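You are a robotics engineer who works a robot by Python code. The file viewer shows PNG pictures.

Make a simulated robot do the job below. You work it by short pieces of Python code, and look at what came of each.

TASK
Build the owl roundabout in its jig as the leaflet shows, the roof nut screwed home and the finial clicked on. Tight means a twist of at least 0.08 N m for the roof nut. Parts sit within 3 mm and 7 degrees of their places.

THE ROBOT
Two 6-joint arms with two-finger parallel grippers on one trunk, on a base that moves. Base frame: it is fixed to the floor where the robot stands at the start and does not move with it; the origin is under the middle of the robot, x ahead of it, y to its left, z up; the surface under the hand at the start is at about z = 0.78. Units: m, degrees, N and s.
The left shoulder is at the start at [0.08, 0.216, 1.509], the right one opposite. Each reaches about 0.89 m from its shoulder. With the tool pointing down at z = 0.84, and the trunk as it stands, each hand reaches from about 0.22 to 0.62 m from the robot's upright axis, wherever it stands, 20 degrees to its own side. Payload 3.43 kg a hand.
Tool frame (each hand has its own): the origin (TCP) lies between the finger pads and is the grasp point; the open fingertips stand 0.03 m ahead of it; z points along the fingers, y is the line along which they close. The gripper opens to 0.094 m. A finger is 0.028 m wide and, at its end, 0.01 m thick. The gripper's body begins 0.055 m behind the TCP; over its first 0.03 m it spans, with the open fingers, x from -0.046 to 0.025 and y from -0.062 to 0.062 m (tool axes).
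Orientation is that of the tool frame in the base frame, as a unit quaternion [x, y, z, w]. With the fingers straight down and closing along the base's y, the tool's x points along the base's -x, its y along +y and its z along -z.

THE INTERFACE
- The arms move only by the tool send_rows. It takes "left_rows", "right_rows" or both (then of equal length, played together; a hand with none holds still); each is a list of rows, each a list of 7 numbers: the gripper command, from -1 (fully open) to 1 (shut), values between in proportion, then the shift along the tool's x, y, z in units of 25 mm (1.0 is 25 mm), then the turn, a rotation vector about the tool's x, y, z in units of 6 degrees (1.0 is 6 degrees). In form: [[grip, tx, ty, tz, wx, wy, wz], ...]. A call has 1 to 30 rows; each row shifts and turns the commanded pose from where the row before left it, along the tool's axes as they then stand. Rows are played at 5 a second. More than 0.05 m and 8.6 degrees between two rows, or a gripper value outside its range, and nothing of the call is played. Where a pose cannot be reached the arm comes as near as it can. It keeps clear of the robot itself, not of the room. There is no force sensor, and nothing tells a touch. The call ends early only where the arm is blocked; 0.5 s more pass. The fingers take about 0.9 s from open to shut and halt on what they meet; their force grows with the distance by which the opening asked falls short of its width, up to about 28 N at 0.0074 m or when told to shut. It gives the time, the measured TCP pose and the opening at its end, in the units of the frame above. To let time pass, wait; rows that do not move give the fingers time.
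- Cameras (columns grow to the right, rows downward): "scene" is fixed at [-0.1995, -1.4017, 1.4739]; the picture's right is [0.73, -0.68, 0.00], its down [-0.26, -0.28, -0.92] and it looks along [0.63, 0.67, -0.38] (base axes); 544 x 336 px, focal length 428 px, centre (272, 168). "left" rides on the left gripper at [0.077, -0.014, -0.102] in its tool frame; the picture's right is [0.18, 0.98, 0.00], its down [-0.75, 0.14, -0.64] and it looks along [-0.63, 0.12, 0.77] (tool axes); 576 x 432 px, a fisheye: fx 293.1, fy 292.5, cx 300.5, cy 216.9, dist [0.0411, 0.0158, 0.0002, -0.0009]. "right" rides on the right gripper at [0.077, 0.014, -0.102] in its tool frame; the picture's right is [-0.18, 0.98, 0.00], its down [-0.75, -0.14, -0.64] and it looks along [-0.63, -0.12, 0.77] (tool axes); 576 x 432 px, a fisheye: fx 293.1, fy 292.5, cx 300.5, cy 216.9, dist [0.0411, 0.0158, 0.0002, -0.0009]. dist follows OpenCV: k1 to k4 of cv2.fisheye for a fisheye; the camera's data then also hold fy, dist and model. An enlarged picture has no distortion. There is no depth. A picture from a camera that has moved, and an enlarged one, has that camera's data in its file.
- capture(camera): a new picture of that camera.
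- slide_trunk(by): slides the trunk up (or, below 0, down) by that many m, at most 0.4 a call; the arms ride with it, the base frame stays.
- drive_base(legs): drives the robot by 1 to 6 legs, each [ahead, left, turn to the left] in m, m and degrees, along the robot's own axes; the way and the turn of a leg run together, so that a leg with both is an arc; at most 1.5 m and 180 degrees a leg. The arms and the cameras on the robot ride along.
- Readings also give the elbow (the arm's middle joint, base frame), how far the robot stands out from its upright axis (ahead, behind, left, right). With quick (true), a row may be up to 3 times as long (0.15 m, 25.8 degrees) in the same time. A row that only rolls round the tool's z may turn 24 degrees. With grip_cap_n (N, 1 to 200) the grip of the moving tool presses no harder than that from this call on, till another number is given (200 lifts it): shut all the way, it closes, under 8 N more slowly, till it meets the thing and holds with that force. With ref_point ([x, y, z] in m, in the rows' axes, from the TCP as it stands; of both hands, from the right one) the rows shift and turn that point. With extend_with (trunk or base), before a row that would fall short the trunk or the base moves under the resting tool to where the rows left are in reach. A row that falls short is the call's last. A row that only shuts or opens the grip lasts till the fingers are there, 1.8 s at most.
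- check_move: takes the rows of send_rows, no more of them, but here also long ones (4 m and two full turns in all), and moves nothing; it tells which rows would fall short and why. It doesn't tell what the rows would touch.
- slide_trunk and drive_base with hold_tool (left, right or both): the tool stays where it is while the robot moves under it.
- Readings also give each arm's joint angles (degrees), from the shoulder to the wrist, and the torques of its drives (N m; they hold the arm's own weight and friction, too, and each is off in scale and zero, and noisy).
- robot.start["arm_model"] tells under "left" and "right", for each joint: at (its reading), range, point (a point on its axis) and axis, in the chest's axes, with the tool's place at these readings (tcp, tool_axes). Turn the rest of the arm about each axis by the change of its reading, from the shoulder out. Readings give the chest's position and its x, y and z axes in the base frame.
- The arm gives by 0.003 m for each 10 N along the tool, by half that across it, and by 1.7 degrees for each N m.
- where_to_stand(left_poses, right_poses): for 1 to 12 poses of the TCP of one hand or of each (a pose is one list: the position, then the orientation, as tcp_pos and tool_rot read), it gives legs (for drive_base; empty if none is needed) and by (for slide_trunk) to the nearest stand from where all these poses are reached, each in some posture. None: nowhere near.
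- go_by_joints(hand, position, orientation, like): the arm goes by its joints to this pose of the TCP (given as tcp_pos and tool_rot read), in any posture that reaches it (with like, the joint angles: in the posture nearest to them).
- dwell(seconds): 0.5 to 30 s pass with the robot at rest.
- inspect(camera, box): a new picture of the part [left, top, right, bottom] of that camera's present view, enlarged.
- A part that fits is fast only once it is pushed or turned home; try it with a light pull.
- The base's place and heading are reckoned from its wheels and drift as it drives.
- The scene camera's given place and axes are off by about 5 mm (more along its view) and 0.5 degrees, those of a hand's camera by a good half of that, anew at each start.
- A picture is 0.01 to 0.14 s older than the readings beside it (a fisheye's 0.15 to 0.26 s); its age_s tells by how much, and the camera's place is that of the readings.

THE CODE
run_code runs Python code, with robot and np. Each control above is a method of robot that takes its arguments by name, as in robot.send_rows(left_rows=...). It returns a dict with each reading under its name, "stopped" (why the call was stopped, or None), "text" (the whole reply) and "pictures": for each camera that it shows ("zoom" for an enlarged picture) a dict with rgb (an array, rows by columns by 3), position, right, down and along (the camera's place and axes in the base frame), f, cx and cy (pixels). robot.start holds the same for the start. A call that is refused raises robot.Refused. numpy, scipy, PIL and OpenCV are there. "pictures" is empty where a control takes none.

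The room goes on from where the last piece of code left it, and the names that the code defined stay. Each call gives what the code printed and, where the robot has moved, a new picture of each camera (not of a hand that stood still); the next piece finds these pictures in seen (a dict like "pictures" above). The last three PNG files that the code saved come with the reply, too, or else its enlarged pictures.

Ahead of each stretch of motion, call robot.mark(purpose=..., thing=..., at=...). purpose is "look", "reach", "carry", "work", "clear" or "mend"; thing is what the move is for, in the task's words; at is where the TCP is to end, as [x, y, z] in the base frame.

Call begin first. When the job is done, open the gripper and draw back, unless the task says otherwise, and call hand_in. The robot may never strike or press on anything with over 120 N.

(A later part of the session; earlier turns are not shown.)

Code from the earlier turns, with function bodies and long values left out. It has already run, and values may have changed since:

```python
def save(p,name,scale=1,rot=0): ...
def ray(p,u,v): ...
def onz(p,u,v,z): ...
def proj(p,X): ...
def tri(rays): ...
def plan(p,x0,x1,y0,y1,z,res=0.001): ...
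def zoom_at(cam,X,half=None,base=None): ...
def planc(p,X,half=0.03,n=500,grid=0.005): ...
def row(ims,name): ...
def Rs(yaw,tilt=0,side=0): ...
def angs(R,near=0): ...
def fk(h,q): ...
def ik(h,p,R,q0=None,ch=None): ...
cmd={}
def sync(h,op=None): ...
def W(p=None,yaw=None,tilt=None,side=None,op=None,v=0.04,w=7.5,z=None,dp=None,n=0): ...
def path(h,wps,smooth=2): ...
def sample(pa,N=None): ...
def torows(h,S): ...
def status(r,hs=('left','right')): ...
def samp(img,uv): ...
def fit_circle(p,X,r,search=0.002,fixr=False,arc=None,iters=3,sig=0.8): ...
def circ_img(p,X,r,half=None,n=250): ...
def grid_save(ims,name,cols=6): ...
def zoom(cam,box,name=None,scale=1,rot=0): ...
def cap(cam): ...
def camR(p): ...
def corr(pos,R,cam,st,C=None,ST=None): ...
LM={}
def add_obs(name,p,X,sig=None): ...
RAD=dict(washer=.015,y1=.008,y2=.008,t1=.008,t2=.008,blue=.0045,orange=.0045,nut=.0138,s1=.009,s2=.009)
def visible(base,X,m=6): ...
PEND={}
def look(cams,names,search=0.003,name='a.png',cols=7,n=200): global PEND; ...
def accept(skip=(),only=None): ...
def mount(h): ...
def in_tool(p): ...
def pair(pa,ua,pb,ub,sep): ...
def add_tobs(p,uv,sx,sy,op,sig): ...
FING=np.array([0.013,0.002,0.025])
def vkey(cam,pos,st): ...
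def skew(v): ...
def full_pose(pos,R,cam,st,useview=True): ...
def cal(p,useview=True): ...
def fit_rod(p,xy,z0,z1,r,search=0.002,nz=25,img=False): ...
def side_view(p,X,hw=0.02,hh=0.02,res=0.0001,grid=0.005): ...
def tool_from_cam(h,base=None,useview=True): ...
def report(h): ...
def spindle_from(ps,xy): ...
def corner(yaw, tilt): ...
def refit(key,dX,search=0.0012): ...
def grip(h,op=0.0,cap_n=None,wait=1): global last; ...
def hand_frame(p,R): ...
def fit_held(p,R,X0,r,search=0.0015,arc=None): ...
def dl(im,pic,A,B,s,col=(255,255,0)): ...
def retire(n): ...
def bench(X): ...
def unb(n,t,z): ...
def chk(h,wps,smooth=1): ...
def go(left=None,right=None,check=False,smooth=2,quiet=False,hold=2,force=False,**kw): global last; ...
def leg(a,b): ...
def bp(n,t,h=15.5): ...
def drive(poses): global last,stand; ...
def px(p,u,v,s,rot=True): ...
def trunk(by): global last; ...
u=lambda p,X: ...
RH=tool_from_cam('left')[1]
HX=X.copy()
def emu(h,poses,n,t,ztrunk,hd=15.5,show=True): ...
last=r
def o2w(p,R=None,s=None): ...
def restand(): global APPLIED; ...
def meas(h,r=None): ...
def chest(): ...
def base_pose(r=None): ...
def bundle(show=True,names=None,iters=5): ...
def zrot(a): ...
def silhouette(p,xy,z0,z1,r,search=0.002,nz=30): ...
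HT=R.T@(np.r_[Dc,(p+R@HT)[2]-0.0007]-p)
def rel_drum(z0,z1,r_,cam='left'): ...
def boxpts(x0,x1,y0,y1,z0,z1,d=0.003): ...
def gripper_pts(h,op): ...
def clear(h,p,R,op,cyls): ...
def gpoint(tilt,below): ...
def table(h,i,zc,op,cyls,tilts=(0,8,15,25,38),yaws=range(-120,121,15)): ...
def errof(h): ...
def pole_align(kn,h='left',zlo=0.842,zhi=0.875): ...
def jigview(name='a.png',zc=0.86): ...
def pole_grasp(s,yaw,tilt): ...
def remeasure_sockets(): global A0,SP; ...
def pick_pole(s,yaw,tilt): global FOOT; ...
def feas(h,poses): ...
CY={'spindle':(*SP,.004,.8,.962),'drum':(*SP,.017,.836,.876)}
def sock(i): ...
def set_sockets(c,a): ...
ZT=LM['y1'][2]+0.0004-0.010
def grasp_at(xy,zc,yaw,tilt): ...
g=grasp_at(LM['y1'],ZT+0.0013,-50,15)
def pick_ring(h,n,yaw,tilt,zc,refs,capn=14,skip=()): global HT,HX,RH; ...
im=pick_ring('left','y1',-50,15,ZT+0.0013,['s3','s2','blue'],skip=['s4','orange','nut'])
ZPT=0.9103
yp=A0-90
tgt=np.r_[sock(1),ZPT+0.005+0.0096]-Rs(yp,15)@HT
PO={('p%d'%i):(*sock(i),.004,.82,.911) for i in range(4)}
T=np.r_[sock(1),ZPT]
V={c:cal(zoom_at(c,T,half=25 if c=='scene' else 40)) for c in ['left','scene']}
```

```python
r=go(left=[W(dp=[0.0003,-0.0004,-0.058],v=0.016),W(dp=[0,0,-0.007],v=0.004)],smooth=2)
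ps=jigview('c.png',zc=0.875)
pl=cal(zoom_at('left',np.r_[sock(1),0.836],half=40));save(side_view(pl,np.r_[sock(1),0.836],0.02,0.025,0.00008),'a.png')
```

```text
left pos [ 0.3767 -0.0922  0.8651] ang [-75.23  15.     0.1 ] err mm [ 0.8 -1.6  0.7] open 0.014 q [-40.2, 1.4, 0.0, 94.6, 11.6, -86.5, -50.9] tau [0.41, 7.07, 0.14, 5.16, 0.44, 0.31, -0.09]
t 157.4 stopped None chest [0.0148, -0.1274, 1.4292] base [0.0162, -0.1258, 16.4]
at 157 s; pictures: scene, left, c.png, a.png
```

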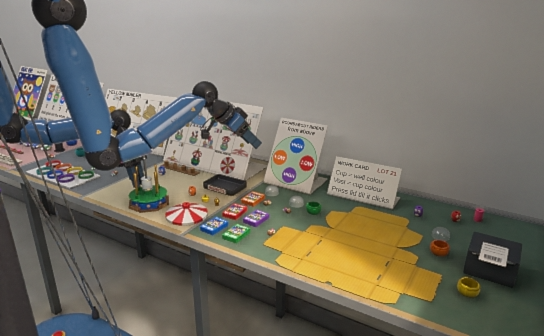

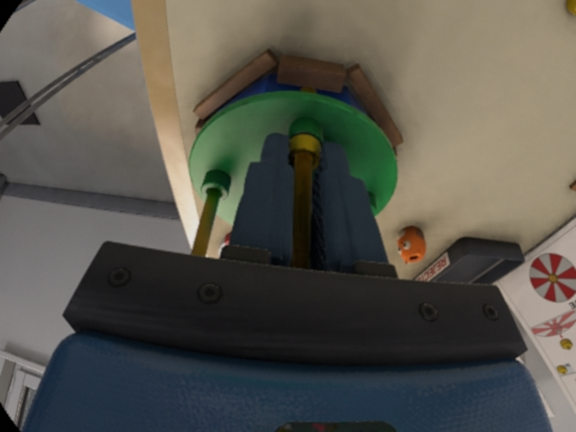

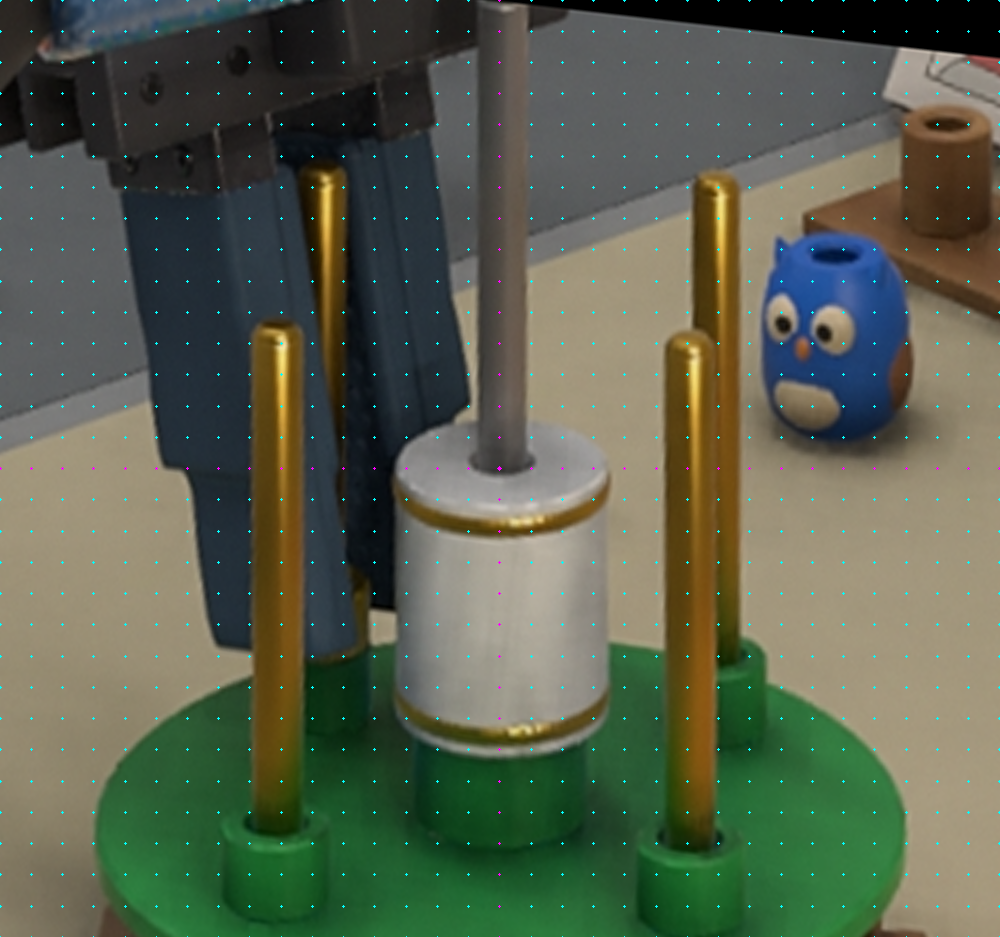

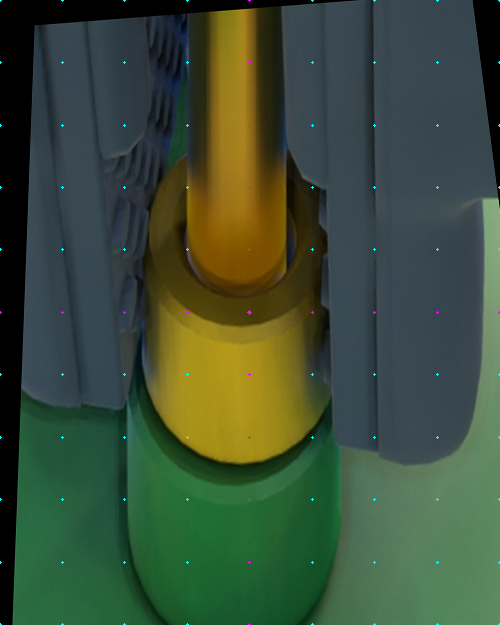

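```python
def radial(i): a=np.radians(A0+90*i);return np.array([np.cos(a),np.sin(a),0])
robot.mark(purpose='clear',thing='yellow spacer 1',at=list(cmd['left'][:3]+radial(1)*0.04+[0,0,0.03]))
grip('left',0.027,wait=0)
g=grasp_at(LM['y2'],ZT+0.0013,-70,0)
robot.mark(purpose='reach',thing='yellow spacer 2',at=list(g))
r=go(left=[W(dp=radial(1)*0.008+[0,0,0.014],v=0.012),W(dp=radial(1)*0.04+[0,0,0.014],v=0.02),W(g+[-0.02,-0.005,0.055],yaw=-70,tilt=0,op=0.03,v=0.03),W(g+[0,0,0.018],v=0.02)],smooth=2)
ps=jigview('c.png',zc=0.875)
look(['left'],['y2','t1','blue','s4','s3'],search=0.003,name='b.png')
```

```text
left opening 0.0274 t 158.2 None
left pos [0.4748 0.0473 0.832 ] ang [-69.85   0.09   0.07] err mm [-0.3  1.2  4. ] open 0.0291 q [-23.8, 16.0, 0.0, 70.9, 0.1, -86.9, -62.3] tau [-0.18, 9.24, -0.02, 5.19, 0.02, -0.14, -0.05]
t 161.2 stopped None chest [0.0149, -0.1274, 1.4292] base [0.0162, -0.1258, 16.4]
y2 left d mm [-0.25  1.3 ] r 8.05 e 0.01
t1 left d mm [-0.48  1.49] r 8.02 e 0.01
blue left d mm [0.13 1.47] r 4.47 e 0.01
s4 left d mm [-0.84 -3.08] r 8.96 e 0.09
s3 left d mm [1.01 1.32] r 9.11 e 0.05
at 161 s; pictures: scene, left, c.png, b.png
```

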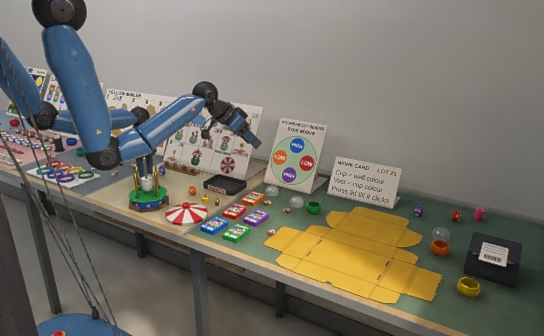

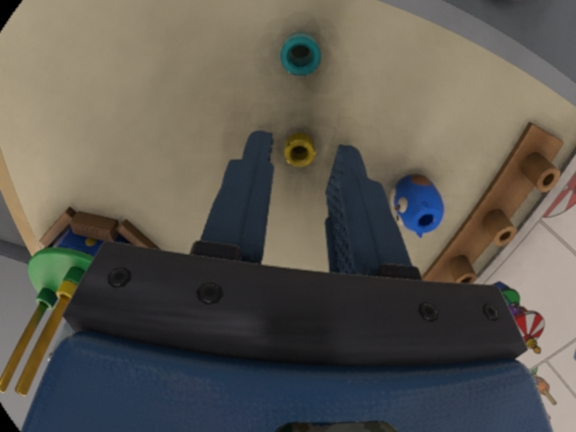

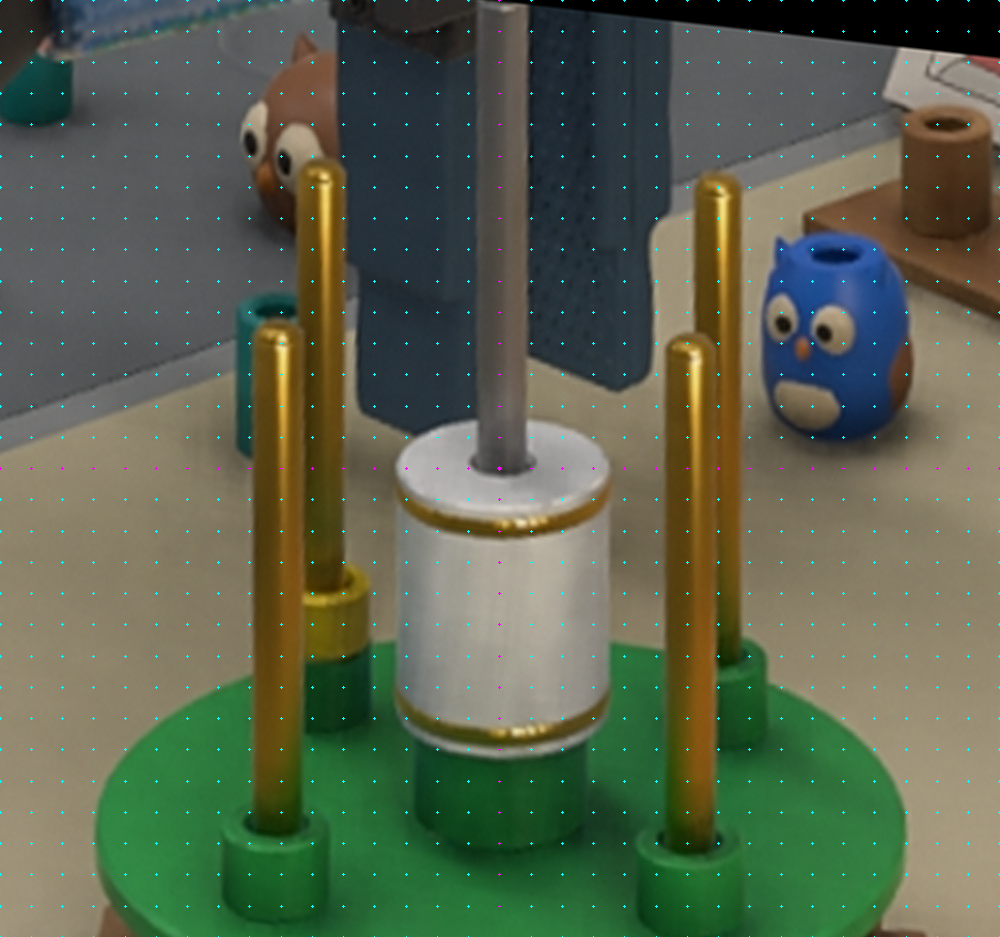

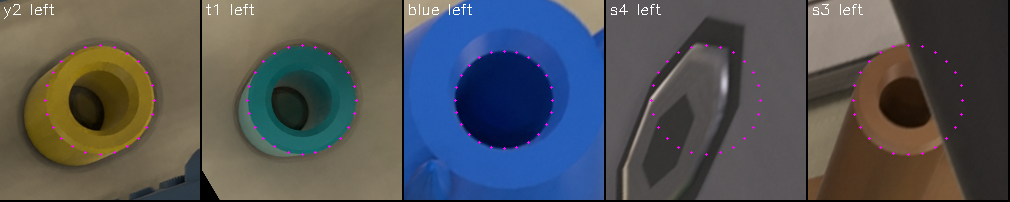

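```python
def hidden(h,X,r_):
    p,R=tool_from_cam(h);c=in_tool(cap(h))['position'];Xt=R.T@(np.array(X)-p)
    Q=gripper_pts(h,last[h+'_opening']);Q=Q[(Q[:,0]<0.04)&(Q[:,2]>-0.11)]
    d=Xt-c;D=np.linalg.norm(d);d/=D;q=Q-c;n=np.linalg.norm(q,axis=1)
    return (np.arccos(np.clip(q@d/n,-1,1))<0.6*r_/D+0.012).any()
_look=look
def look(cams,names,search=0.003,name='b.png',cols=7,n=200):
    if len(cams)==1 and cams[0]!='scene': names=[m for m in names if not hidden(cams[0],LM[m],max(RAD[m],0.006))]
    base=cal(cap(cams[0]))
    if len(cams)==1 and not any(visible(base,LM[m]) for m in names): PEND.clear();print('no landmarks');return
    _look(cams,names,search,name,cols,n)
im=pick_ring('left','y2',-70,0,ZT+0.0015,['s3','s2','s1','blue','t1'],skip=['s4','s3']);save(im,'c.png')
x=remeasure_sockets()
ZPT=0.9097
yp=A0-90
tgt=np.r_[sock(3),ZPT+0.005+0.0096]-Rs(yp,0)@HT
PO={('p%d'%i):(*sock(i),.004,.82,.911) for i in range(4)}
print(clear('left',tgt-[0,0,0.083],Rs(yp,0),0.028,{**CY,**PO}))
robot.mark(purpose='carry',thing='yellow spacer onto the right pole',at=list(tgt-[0,0,0.083]))
r=go(left=[W(dp=[0,0,0.03],v=0.02),W([0.49,-0.06,0.96],yaw=yp),W([0.45,-0.185,0.968],v=0.035),W(tgt+[0,0,0.018],v=0.025),W(tgt,v=0.008)],smooth=3)
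T=np.r_[sock(3),ZPT]
def alignview(T,h='left',name='a.png'):
    V={c:cal(zoom_at(c,T,half=25 if c=='scene' else 42)) for c in [h,'scene']}
    row([side_view(V[c],T,0.02,0.025,0.00008) for c in V],name)
    Ls=[]
    for c in V:
        v=T[:2]-V[c]['position'][:2];v/=np.linalg.norm(v);Ls.append([-v[1],v[0]])
    return V,np.array(Ls)
V,Ls=alignview(T);print(Ls)
```

```text
err [-0.2255  1.7631  3.4739]
left opening 0.0152 t 163.6 None
s2 left d mm [-0.26  0.8 ] r 9.05 e 0.07
blue left d mm [-0.36  0.95] r 4.4 e 0.02
t1 left d mm [0.14 0.77] r 7.94 e 0.01
held [-0.0002  0.0001  0.02  ] r 7.99 e 0.03 corner z 0.7812145097337563
platform centre [ 0.389  -0.1366] angle 14.55 res 1.27 [0, 1, 2, 3]
(np.float64(0.0053118525642259495), 'p3')
left pos [ 0.3989 -0.1818  0.9453] ang [-75.09   0.18   0.14] err mm [-1.5 -0.9  1. ] open 0.0152 q [-54.1, 19.1, 0.0, 86.9, 0.0, -105.8, -37.4] tau [-0.22, 10.07, 0.14, 5.34, 0.01, -0.17, -0.05]
t 167.3 stopped None chest [0.0149, -0.1275, 1.4292] base [0.0162, -0.1258, 16.4]
[[ 0.8912  0.4536]
 [-0.8975  0.4409]]
at 167 s; pictures: scene, left, b.png, c.png, a.png
```

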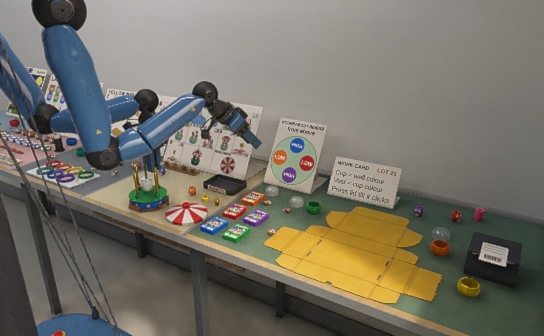

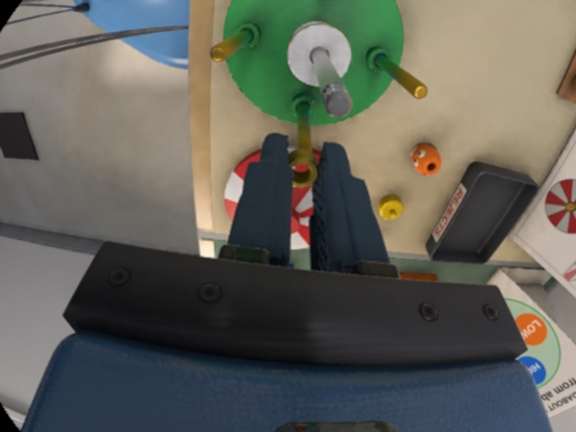

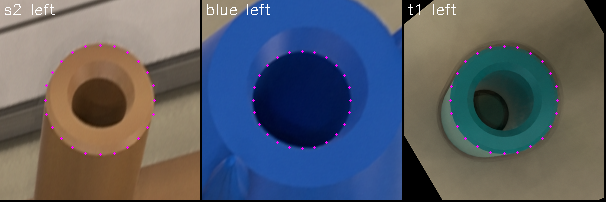

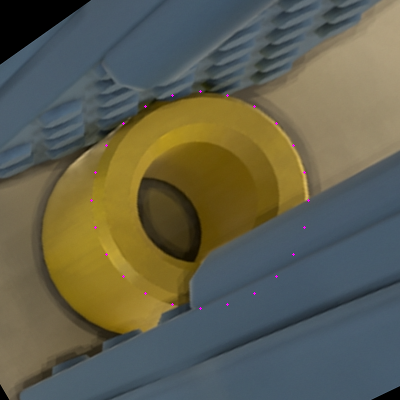

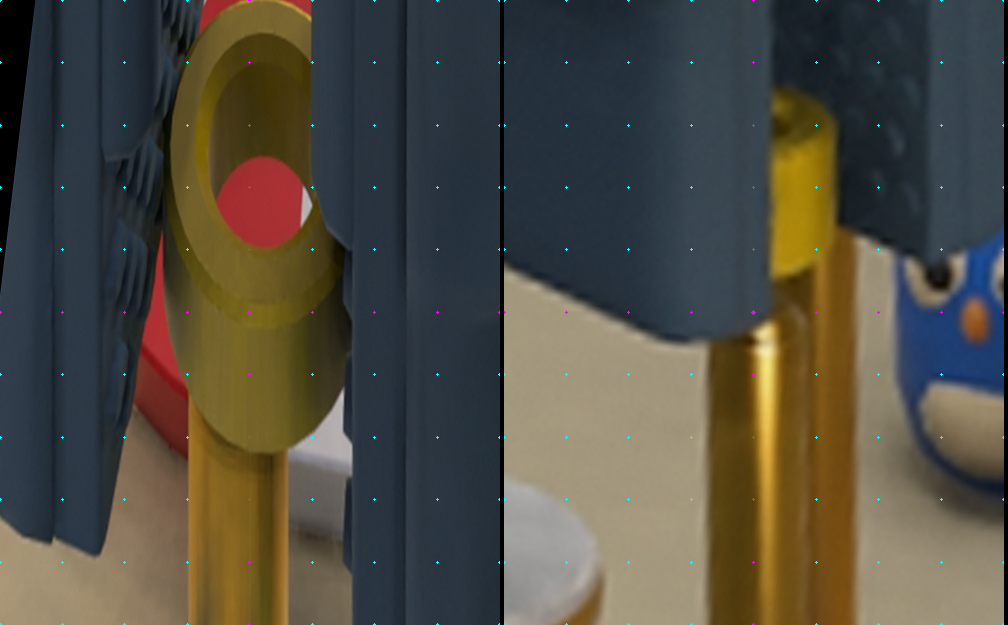

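```python
r=go(left=[W(dp=[0.0015,0.0003,-0.0035],v=0.003)],smooth=1)
V,Ls=alignview(T)
```

```text
left pos [ 0.4017 -0.1818  0.9416] ang [-75.09   0.18   0.14] err mm [-0.2 -1.2  0.8] open 0.0152 q [-53.9, 19.4, 0.0, 86.1, 0.0, -105.2, -37.6] tau [-0.27, 10.02, 0.16, 5.26, 0.01, -0.1, -0.03]
t 168.2 stopped None chest [0.0149, -0.1275, 1.4292] base [0.0162, -0.1258, 16.4]
at 168 s; pictures: scene, a.png
```

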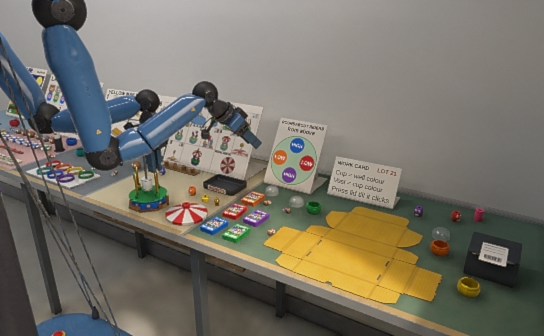

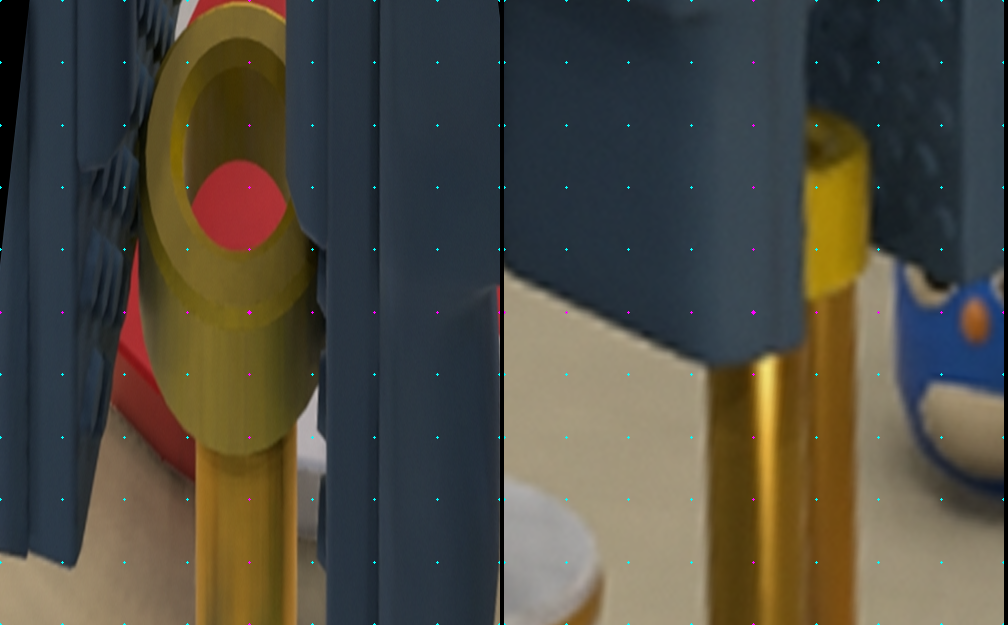

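```python
r=go(right=None,left=[W(dp=[0,0.0002,-0.018],v=0.004)])
V,Ls=alignview(T-[0,0,0.008])
```

```text
left pos [ 0.4032 -0.182   0.9232] ang [-75.09   0.18   0.14] err mm [ 1.3 -1.6  0.4] open 0.0152 q [-53.9, 19.2, 0.0, 82.9, 0.0, -101.8, -37.6] tau [-0.06, 9.94, 0.0, 5.35, 0.01, -0.07, -0.08]
t 169.9 stopped None chest [0.0149, -0.1274, 1.4292] base [0.0162, -0.1258, 16.4]
at 170 s; pictures: scene, left, a.png
```

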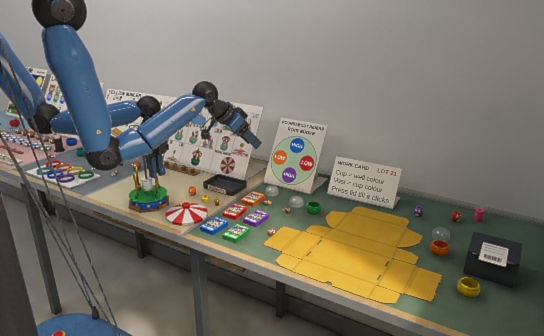

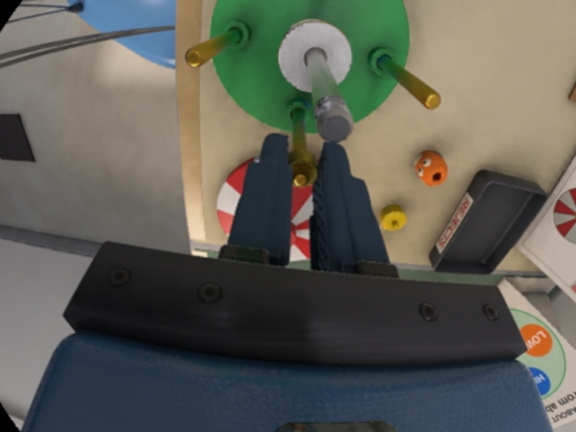

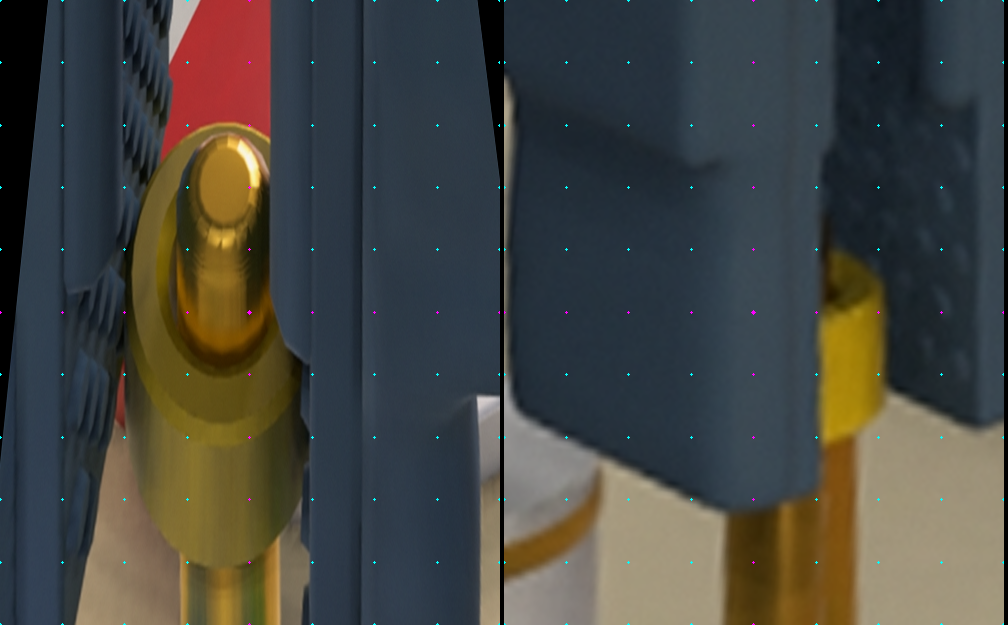

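```python
r=go(left=[W(dp=[-0.001,0.0004,-0.02],v=0.014),W(dp=[0,0,-0.035],v=0.014),W(dp=[0,0,-0.0068],v=0.004)],smooth=2)
ps=jigview('c.png',zc=0.875)
```

```text
left pos [ 0.4026 -0.1817  0.8631] ang [-75.09   0.18   0.14] err mm [ 1.7 -1.7  2.1] open 0.0152 q [-53.9, 18.9, 0.0, 72.3, 0.0, -91.0, -37.6] tau [-0.3, 10.18, 0.11, 5.31, 0.02, -0.17, -0.05]
t 171.8 stopped None chest [0.0149, -0.1274, 1.4292] base [0.0162, -0.1258, 16.4]
at 172 s; pictures: scene, left, c.png
```

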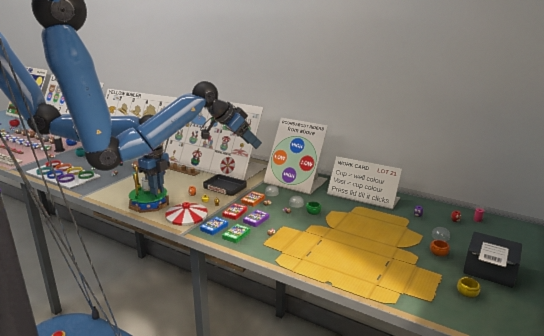

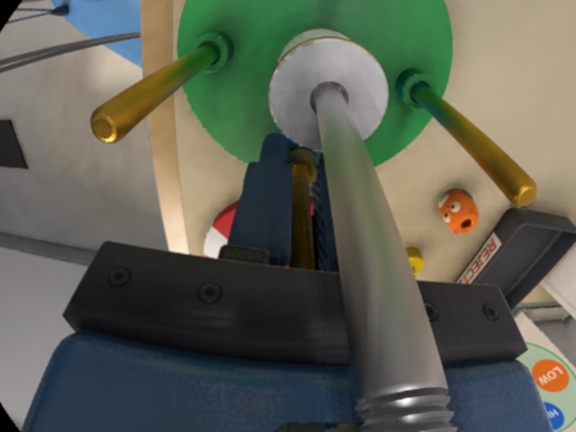

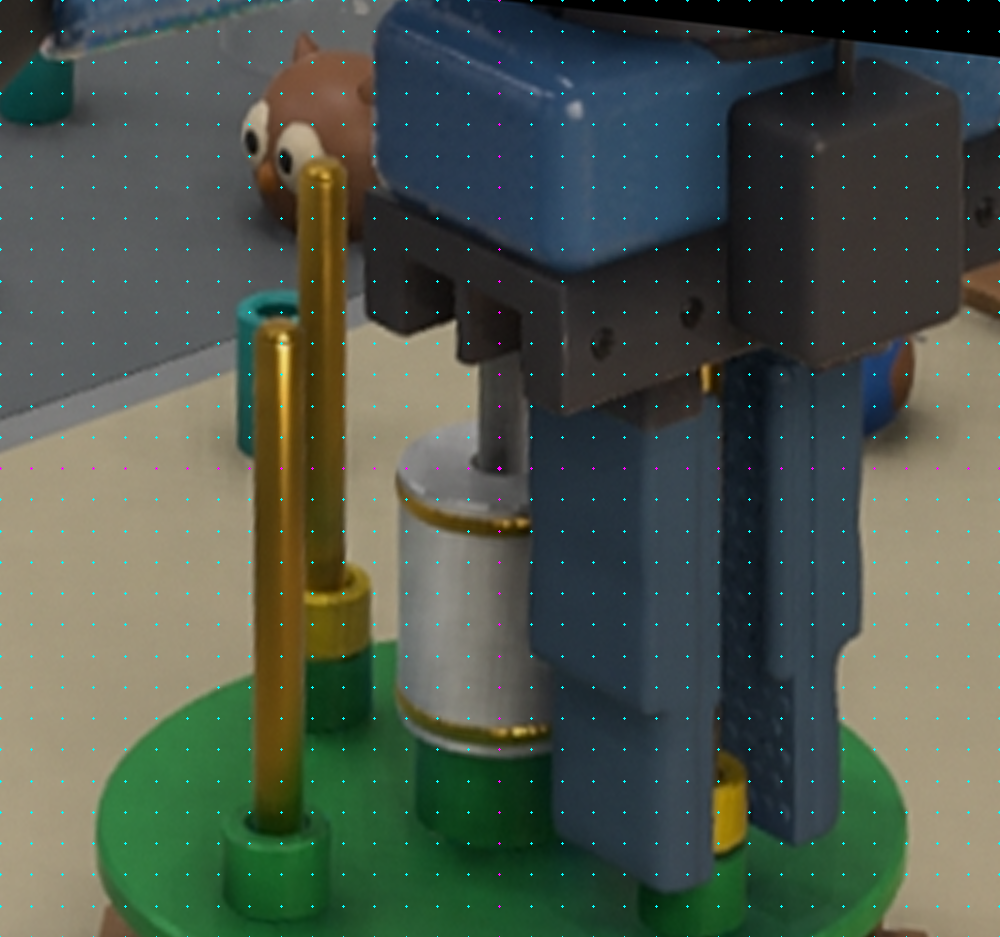

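```python
def gripper_pts(h,op):
    s=-1 if h=='left' else 1;a=op/2;P=[]
    for sg in (-1,1):
        for b in (boxpts(-.014,.014,a,a+.011,0.004,.030),boxpts(-.0155,.0155,a,a+.017,-.0565,0.006)):
            P.append(b*[1,sg,1])
    P+=[boxpts(-.025,.025,-.048,.048,-.108,-.055),boxpts(-.046,-.024,-.021,.021,-.125,-.064),boxpts(-.035,-.024,-.034,.034,-.11,-.06),boxpts(-.035,.035,-.035,.035,-.16,-.108,0.005),
        boxpts(.066,.108,s*.016-.02,s*.016+.02,-.135,-.092,0.005),boxpts(.03,.08,s*.01-.012,s*.01+.012,-.14,-.115,0.005)]
    return np.vstack(P)
robot.mark(purpose='clear',thing='yellow spacer 2',at=list(cmd['left'][:3]+[0,0,0.09]))
grip('left',0.027,wait=0)
g=grasp_at(LM['t2'],ZT+0.010,0,0)
robot.mark(purpose='reach',thing='teal spacer 1',at=list(g))
r=go(left=[W(dp=[0,0,0.098],v=0.03),W([0.465,-0.17,0.97],yaw=-70,v=0.03),W([0.49,-0.02,0.955],yaw=-45),W(g+[0,-0.01,0.06],yaw=0,op=0.03),W(g+[0,0,0.024],v=0.02)],smooth=2)
ps=jigview('c.png',zc=0.875)
look(['left'],['t2','t1','blue','s1','s2'],search=0.003,name='b.png')
```

```text
left opening 0.0272 t 172.6 None
left pos [0.4659 0.2596 0.8443] ang [-0.04  0.34  0.11] err mm [-2.  -1.3  2. ] open 0.0301 q [3.1, 17.8, 0.0, 70.6, 0.0, -88.1, -19.4] tau [-0.2, 9.62, 0.14, 5.16, 0.02, -0.09, -0.04]
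t 177.3 stopped None chest [0.0147, -0.1274, 1.4292] base [0.0162, -0.1258, 16.4]
t2 left d mm [ 0.27 -0.3 ] r 7.98 e 0.02
t1 left d mm [ 0.41 -0.35] r 8.01 e 0.04
blue left d mm [ 0.62 -0.58] r 4.3 e 0.09
at 177 s; pictures: scene, left, c.png, b.png
```

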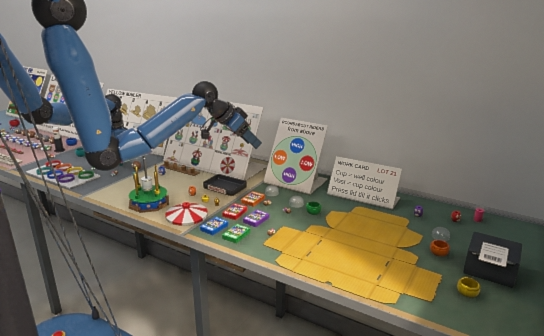

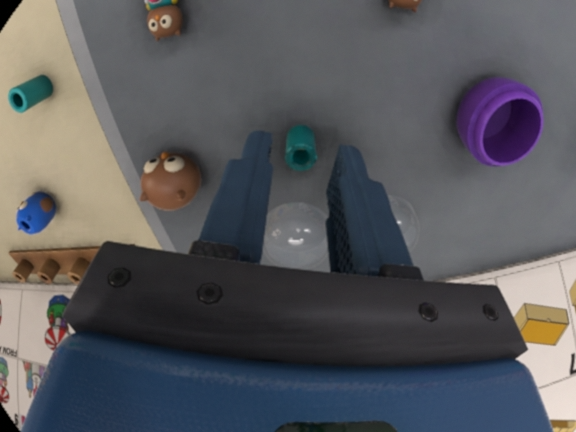

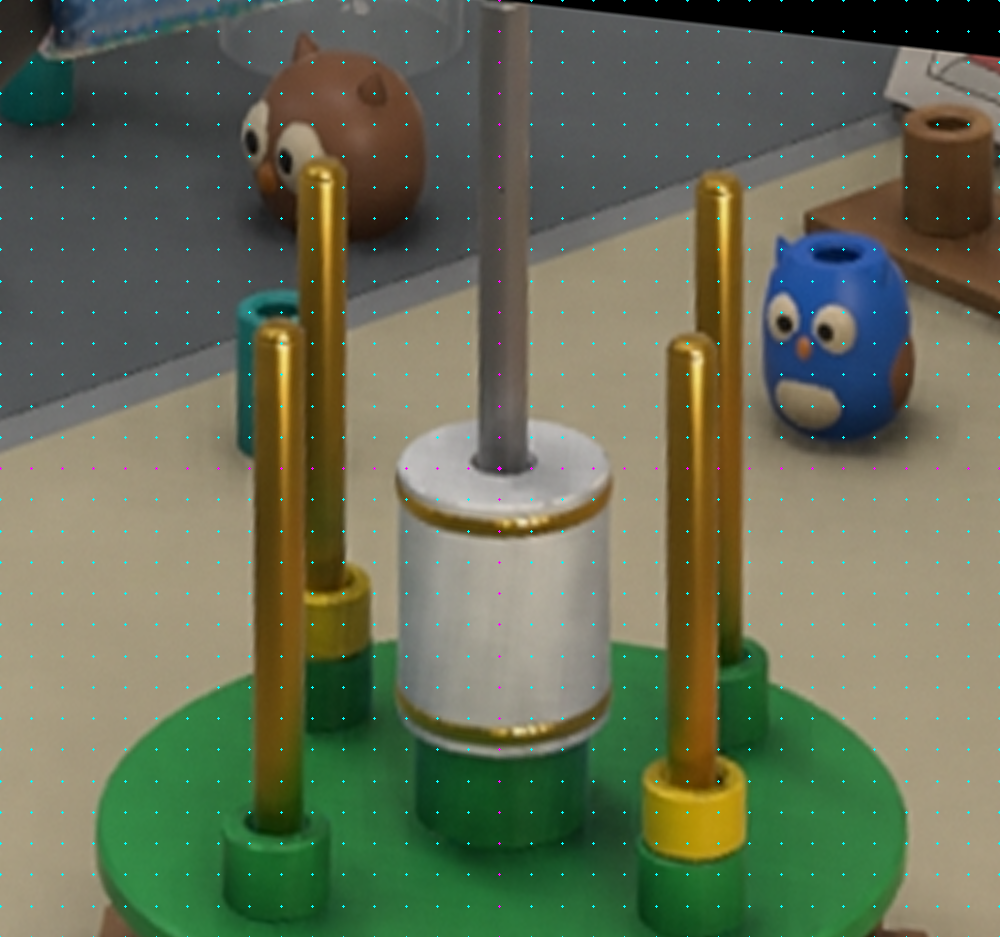

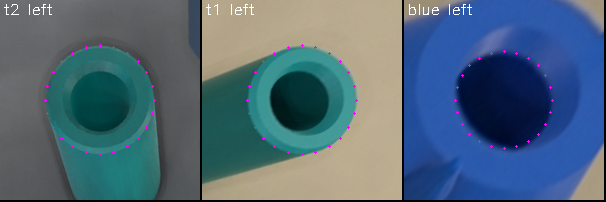

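```python
im=pick_ring('left','t2',0,0,ZT+0.011,['t1','blue','s1'],skip=['blue']);save(im,'c.png')
set_sockets([0.3888,-0.1367],15.2);x=remeasure_sockets()
yp=A0
tgt=np.r_[sock(0),ZPT+0.004+0.0256]-Rs(yp,0)@HT
PO={('p%d'%i):(*sock(i),.004,.82,.911) for i in range(4)}
print(clear('left',tgt-[0,0,0.082],Rs(yp,0),0.028,{**CY,**PO}))
robot.mark(purpose='carry',thing='teal spacer onto the far pole',at=list(tgt-[0,0,0.082]))
r=go(left=[W(dp=[0,0,0.03],v=0.02),W([0.47,0.06,0.955],yaw=8),W(tgt+[0.008,0.03,0.022],yaw=yp),W(tgt+[0,0,0.016],v=0.02),W(tgt,v=0.008)],smooth=3)
T=np.r_[sock(0),ZPT]
V,Ls=alignview(T);print(Ls)
```

```text
err [-2.2589 -0.5687  1.5094]
left opening 0.0143 t 180.0 None
blue left d mm [ 0.59 -0.41] r 4.19 e 0.13
held [0.0004 0.0002 0.0134] r 7.87 e 0.08 corner z 0.790577708019133
platform centre [ 0.3896 -0.1357] angle 15.49 res 1.93 [0, 1, 2, 3]
(np.float64(0.009819827894148127), 'p0')
left pos [ 0.4353 -0.1265  0.953 ] ang [15.7   0.13  0.1 ] err mm [ 0.9 -3.   0.3] open 0.0143 q [-46.0, 19.2, 0.0, 88.2, -0.2, -107.4, 45.4] tau [-0.25, 10.46, 0.04, 5.09, 0.01, -0.03, -0.07]
t 183.9 stopped None chest [0.015, -0.1275, 1.4292] base [0.0162, -0.1258, 16.4]
[[-0.4831  0.8755]
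 [-0.8961  0.4438]]
at 184 s; pictures: scene, left, b.png, c.png, a.png
```

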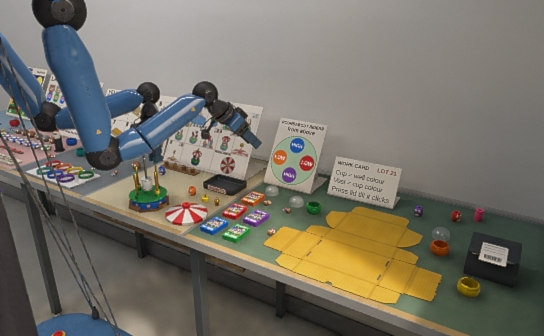

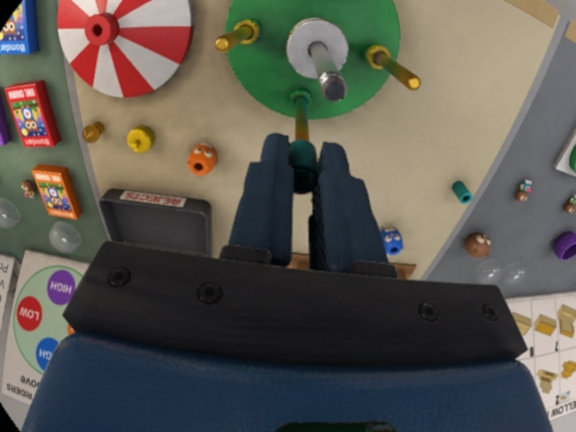

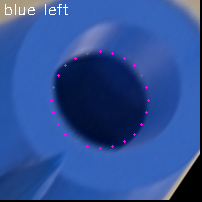

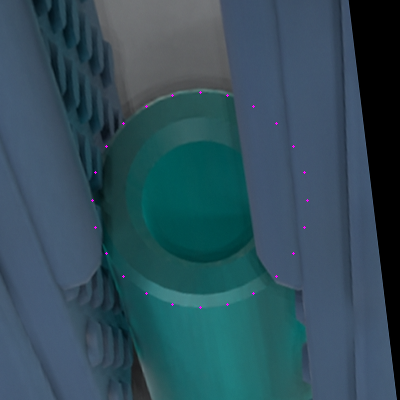

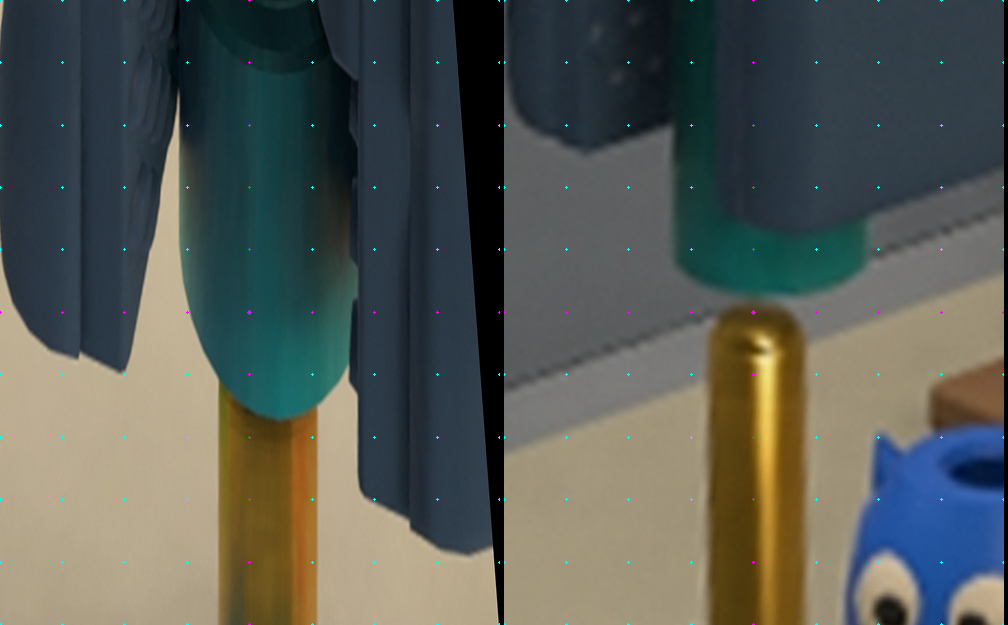

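```python
r=go(left=[W(dp=[-0.0005,0.0003,-0.002],v=0.003),W(dp=[0,0,-0.022],v=0.005)])
V,Ls=alignview(T-[0,0,0.008])
```

```text
left pos [ 0.433  -0.1236  0.9309] ang [15.7   0.13  0.1 ] err mm [-0.9 -0.4  2.2] open 0.0143 q [-45.9, 18.3, 0.0, 85.3, -0.2, -103.6, 45.3] tau [-0.18, 10.22, -0.02, 5.23, 0.04, -0.14, -0.05]
t 185.8 stopped None chest [0.015, -0.1275, 1.4292] base [0.0162, -0.1258, 16.4]
at 186 s; pictures: scene, left, a.png
```

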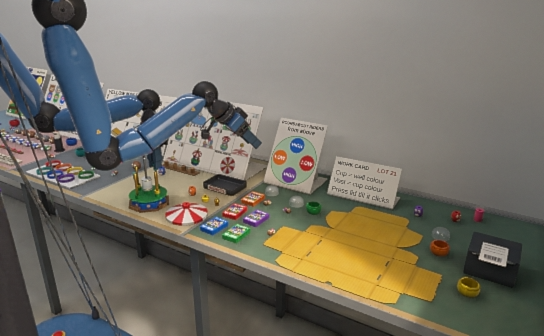

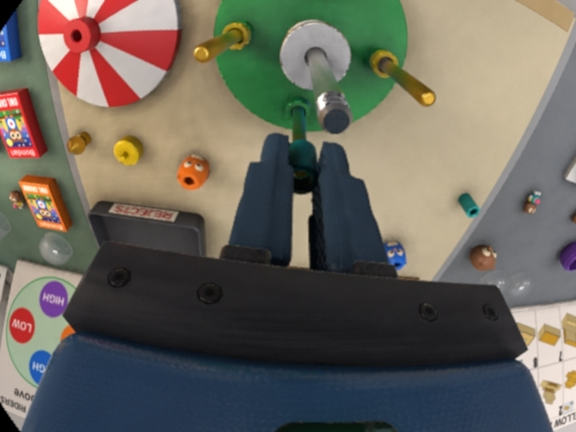

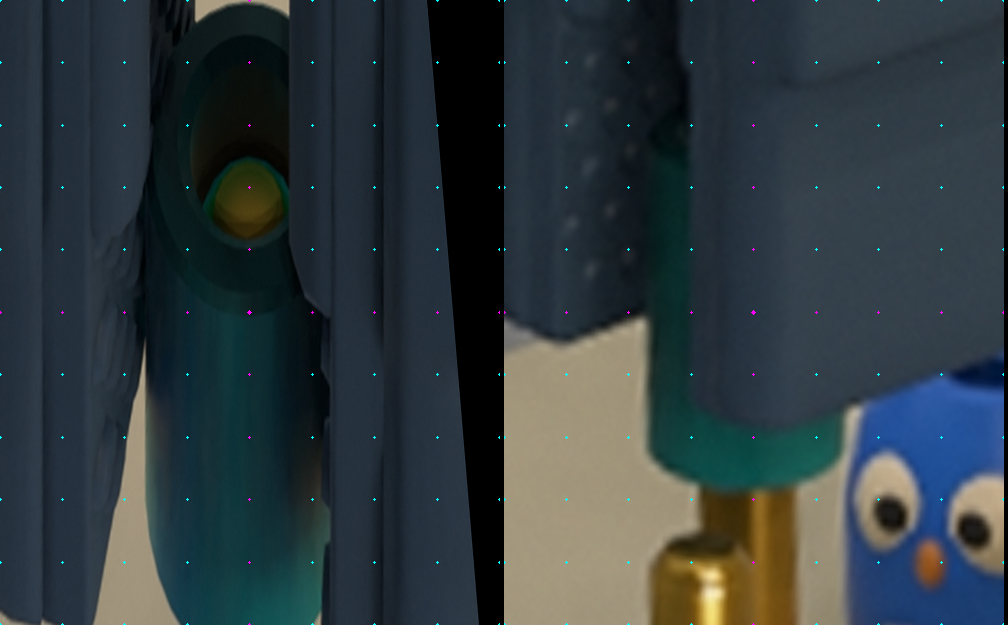

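```python
r=go(left=[W(dp=[0.0002,-0.0002,-0.051],v=0.015),W(dp=[0,0,-0.0068],v=0.004)],smooth=2)
ps=jigview('c.png',zc=0.875)
print('near teal',feas('left',[(np.r_[0.45,0.05,0.95],-60,0),(np.r_[sock(2),0.975],-165,0),(np.r_[sock(2),0.87],-165,0)]),feas('left',[(np.r_[0.45,0.05,0.95],-60,0),(np.r_[sock(2),0.965],-165,0)]))
print('blue',feas('left',[(np.r_[0.5,0.05,0.9],-60,0),(np.r_[LM['blue'][:2],0.815],-141,0)]))
print('orange left',feas('left',[(np.r_[LM['orange'][:2],0.815],-15,15)]),'right',feas('right',[(np.r_[LM['orange'][:2],0.9],60,0),(np.r_[LM['orange'][:2],0.815],150,0),(np.r_[sock(1),0.97],90,0),(np.r_[sock(1),0.88],90,0)]))
print('right near teal',feas('right',[(np.r_[LM['t1'][:2],0.82],30,15),(np.r_[sock(2),0.97],15,15),(np.r_[sock(2),0.87],15,15)]))
```

```text
left pos [ 0.4358 -0.1263  0.8728] ang [15.7   0.13  0.1 ] err mm [ 1.7 -2.9  1.9] open 0.0143 q [-46.1, 18.3, 0.0, 75.0, -0.2, -93.3, 45.6] tau [-0.23, 9.83, 0.18, 5.32, 0.03, -0.13, -0.05]
t 187.7 stopped None chest [0.0149, -0.1274, 1.4292] base [0.0162, -0.1258, 16.4]
near teal ok ok
blue ok
orange left ok right far
right near teal far
at 188 s; pictures: scene, left, c.png
```

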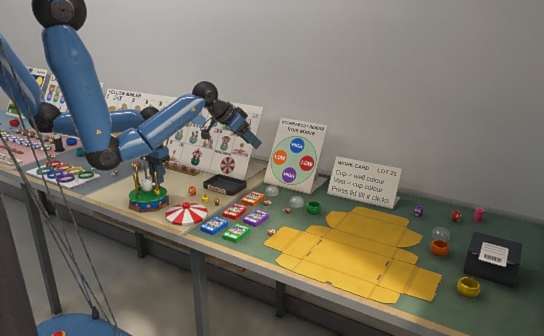

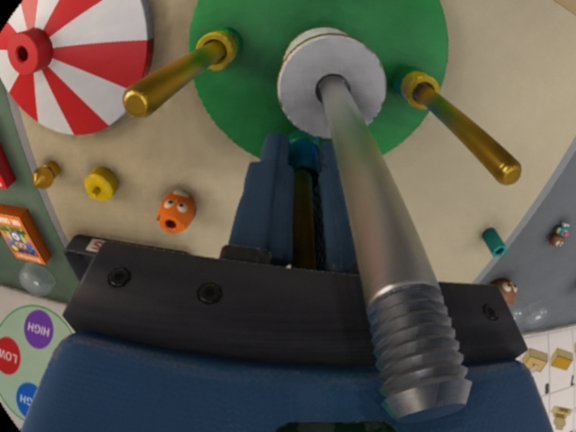

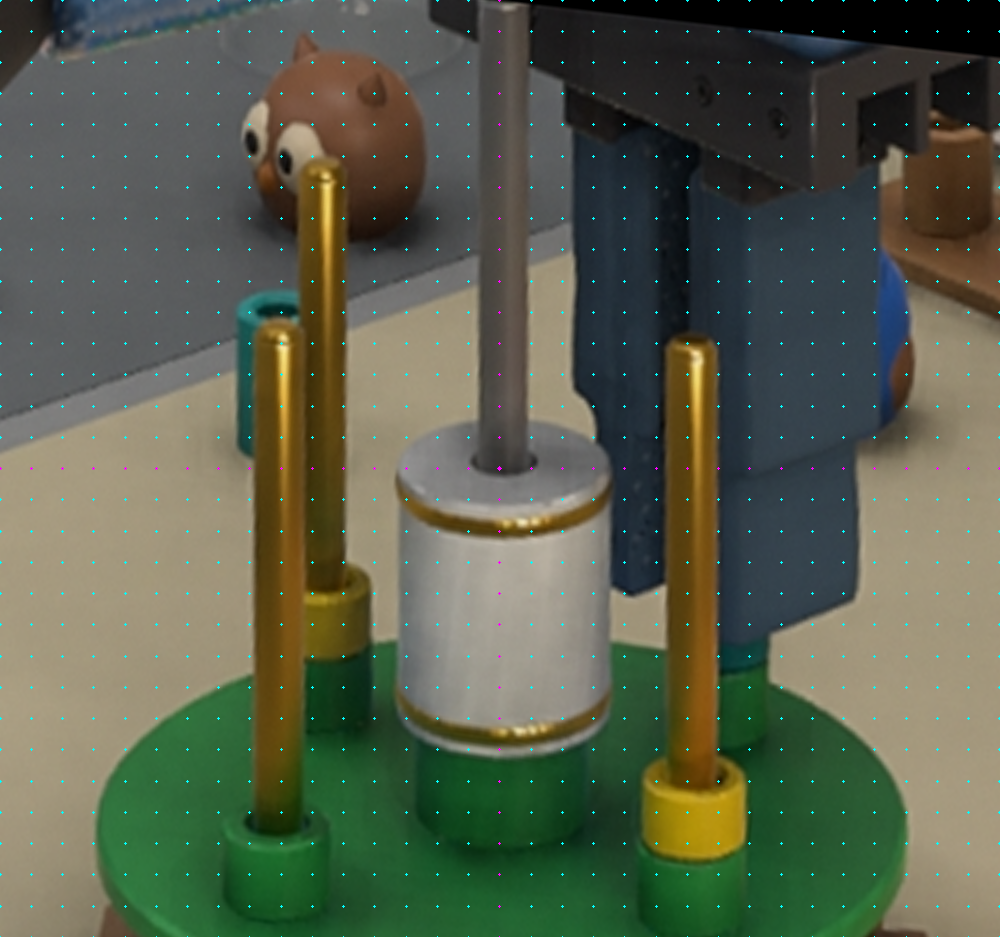

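```python
robot.mark(purpose='clear',thing='teal spacer 1',at=list(cmd['left'][:3]+[0,0,0.085]))
grip('left',0.027,wait=0)
g=grasp_at(LM['t1'],ZT+0.011,-75,0)
robot.mark(purpose='reach',thing='teal spacer 2',at=list(g))
r=go(left=[W(dp=[0,0,0.088],v=0.03),W([0.455,-0.06,0.962],yaw=-8,v=0.03,w=8),W(g+[0,-0.01,0.06],yaw=-68,op=0.03,w=8),W(g+[0,0,0.024],yaw=-75,v=0.02)],smooth=2)
ps=jigview('c.png',zc=0.875)
look(['left'],['t1','blue','s1','s2'],search=0.003,name='b.png')
pb_=cal(zoom_at('left',LM['blue']-[0,0,0.012],half=45))
row([planc(pb_,LM['blue']+[0,0,0.001],0.03,500,0.005),planc(pb_,LM['blue']-[0,0,0.013],0.03,500,0.005)],'a.png')
```

```text
left opening 0.0275 t 188.5 None
left pos [0.4523 0.0916 0.8473] ang [-74.93   0.25   0.05] err mm [3.3 0.4 3.9] open 0.0295 q [-18.2, 10.8, 0.0, 80.9, 0.2, -91.6, -73.0] tau [-0.65, 8.21, 0.18, 5.33, -0.1, -0.06, 0.0]
t 192.4 stopped None chest [0.0149, -0.1273, 1.4292] base [0.0162, -0.1258, 16.4]
t1 left d mm [0.65 0.14] r 7.97 e 0.03
s1 left d mm [1.61 0.34] r 9.09 e 0.06
s2 left d mm [1.69 0.07] r 9.09 e 0.04
at 192 s; pictures: scene, left, c.png, b.png, a.png
```

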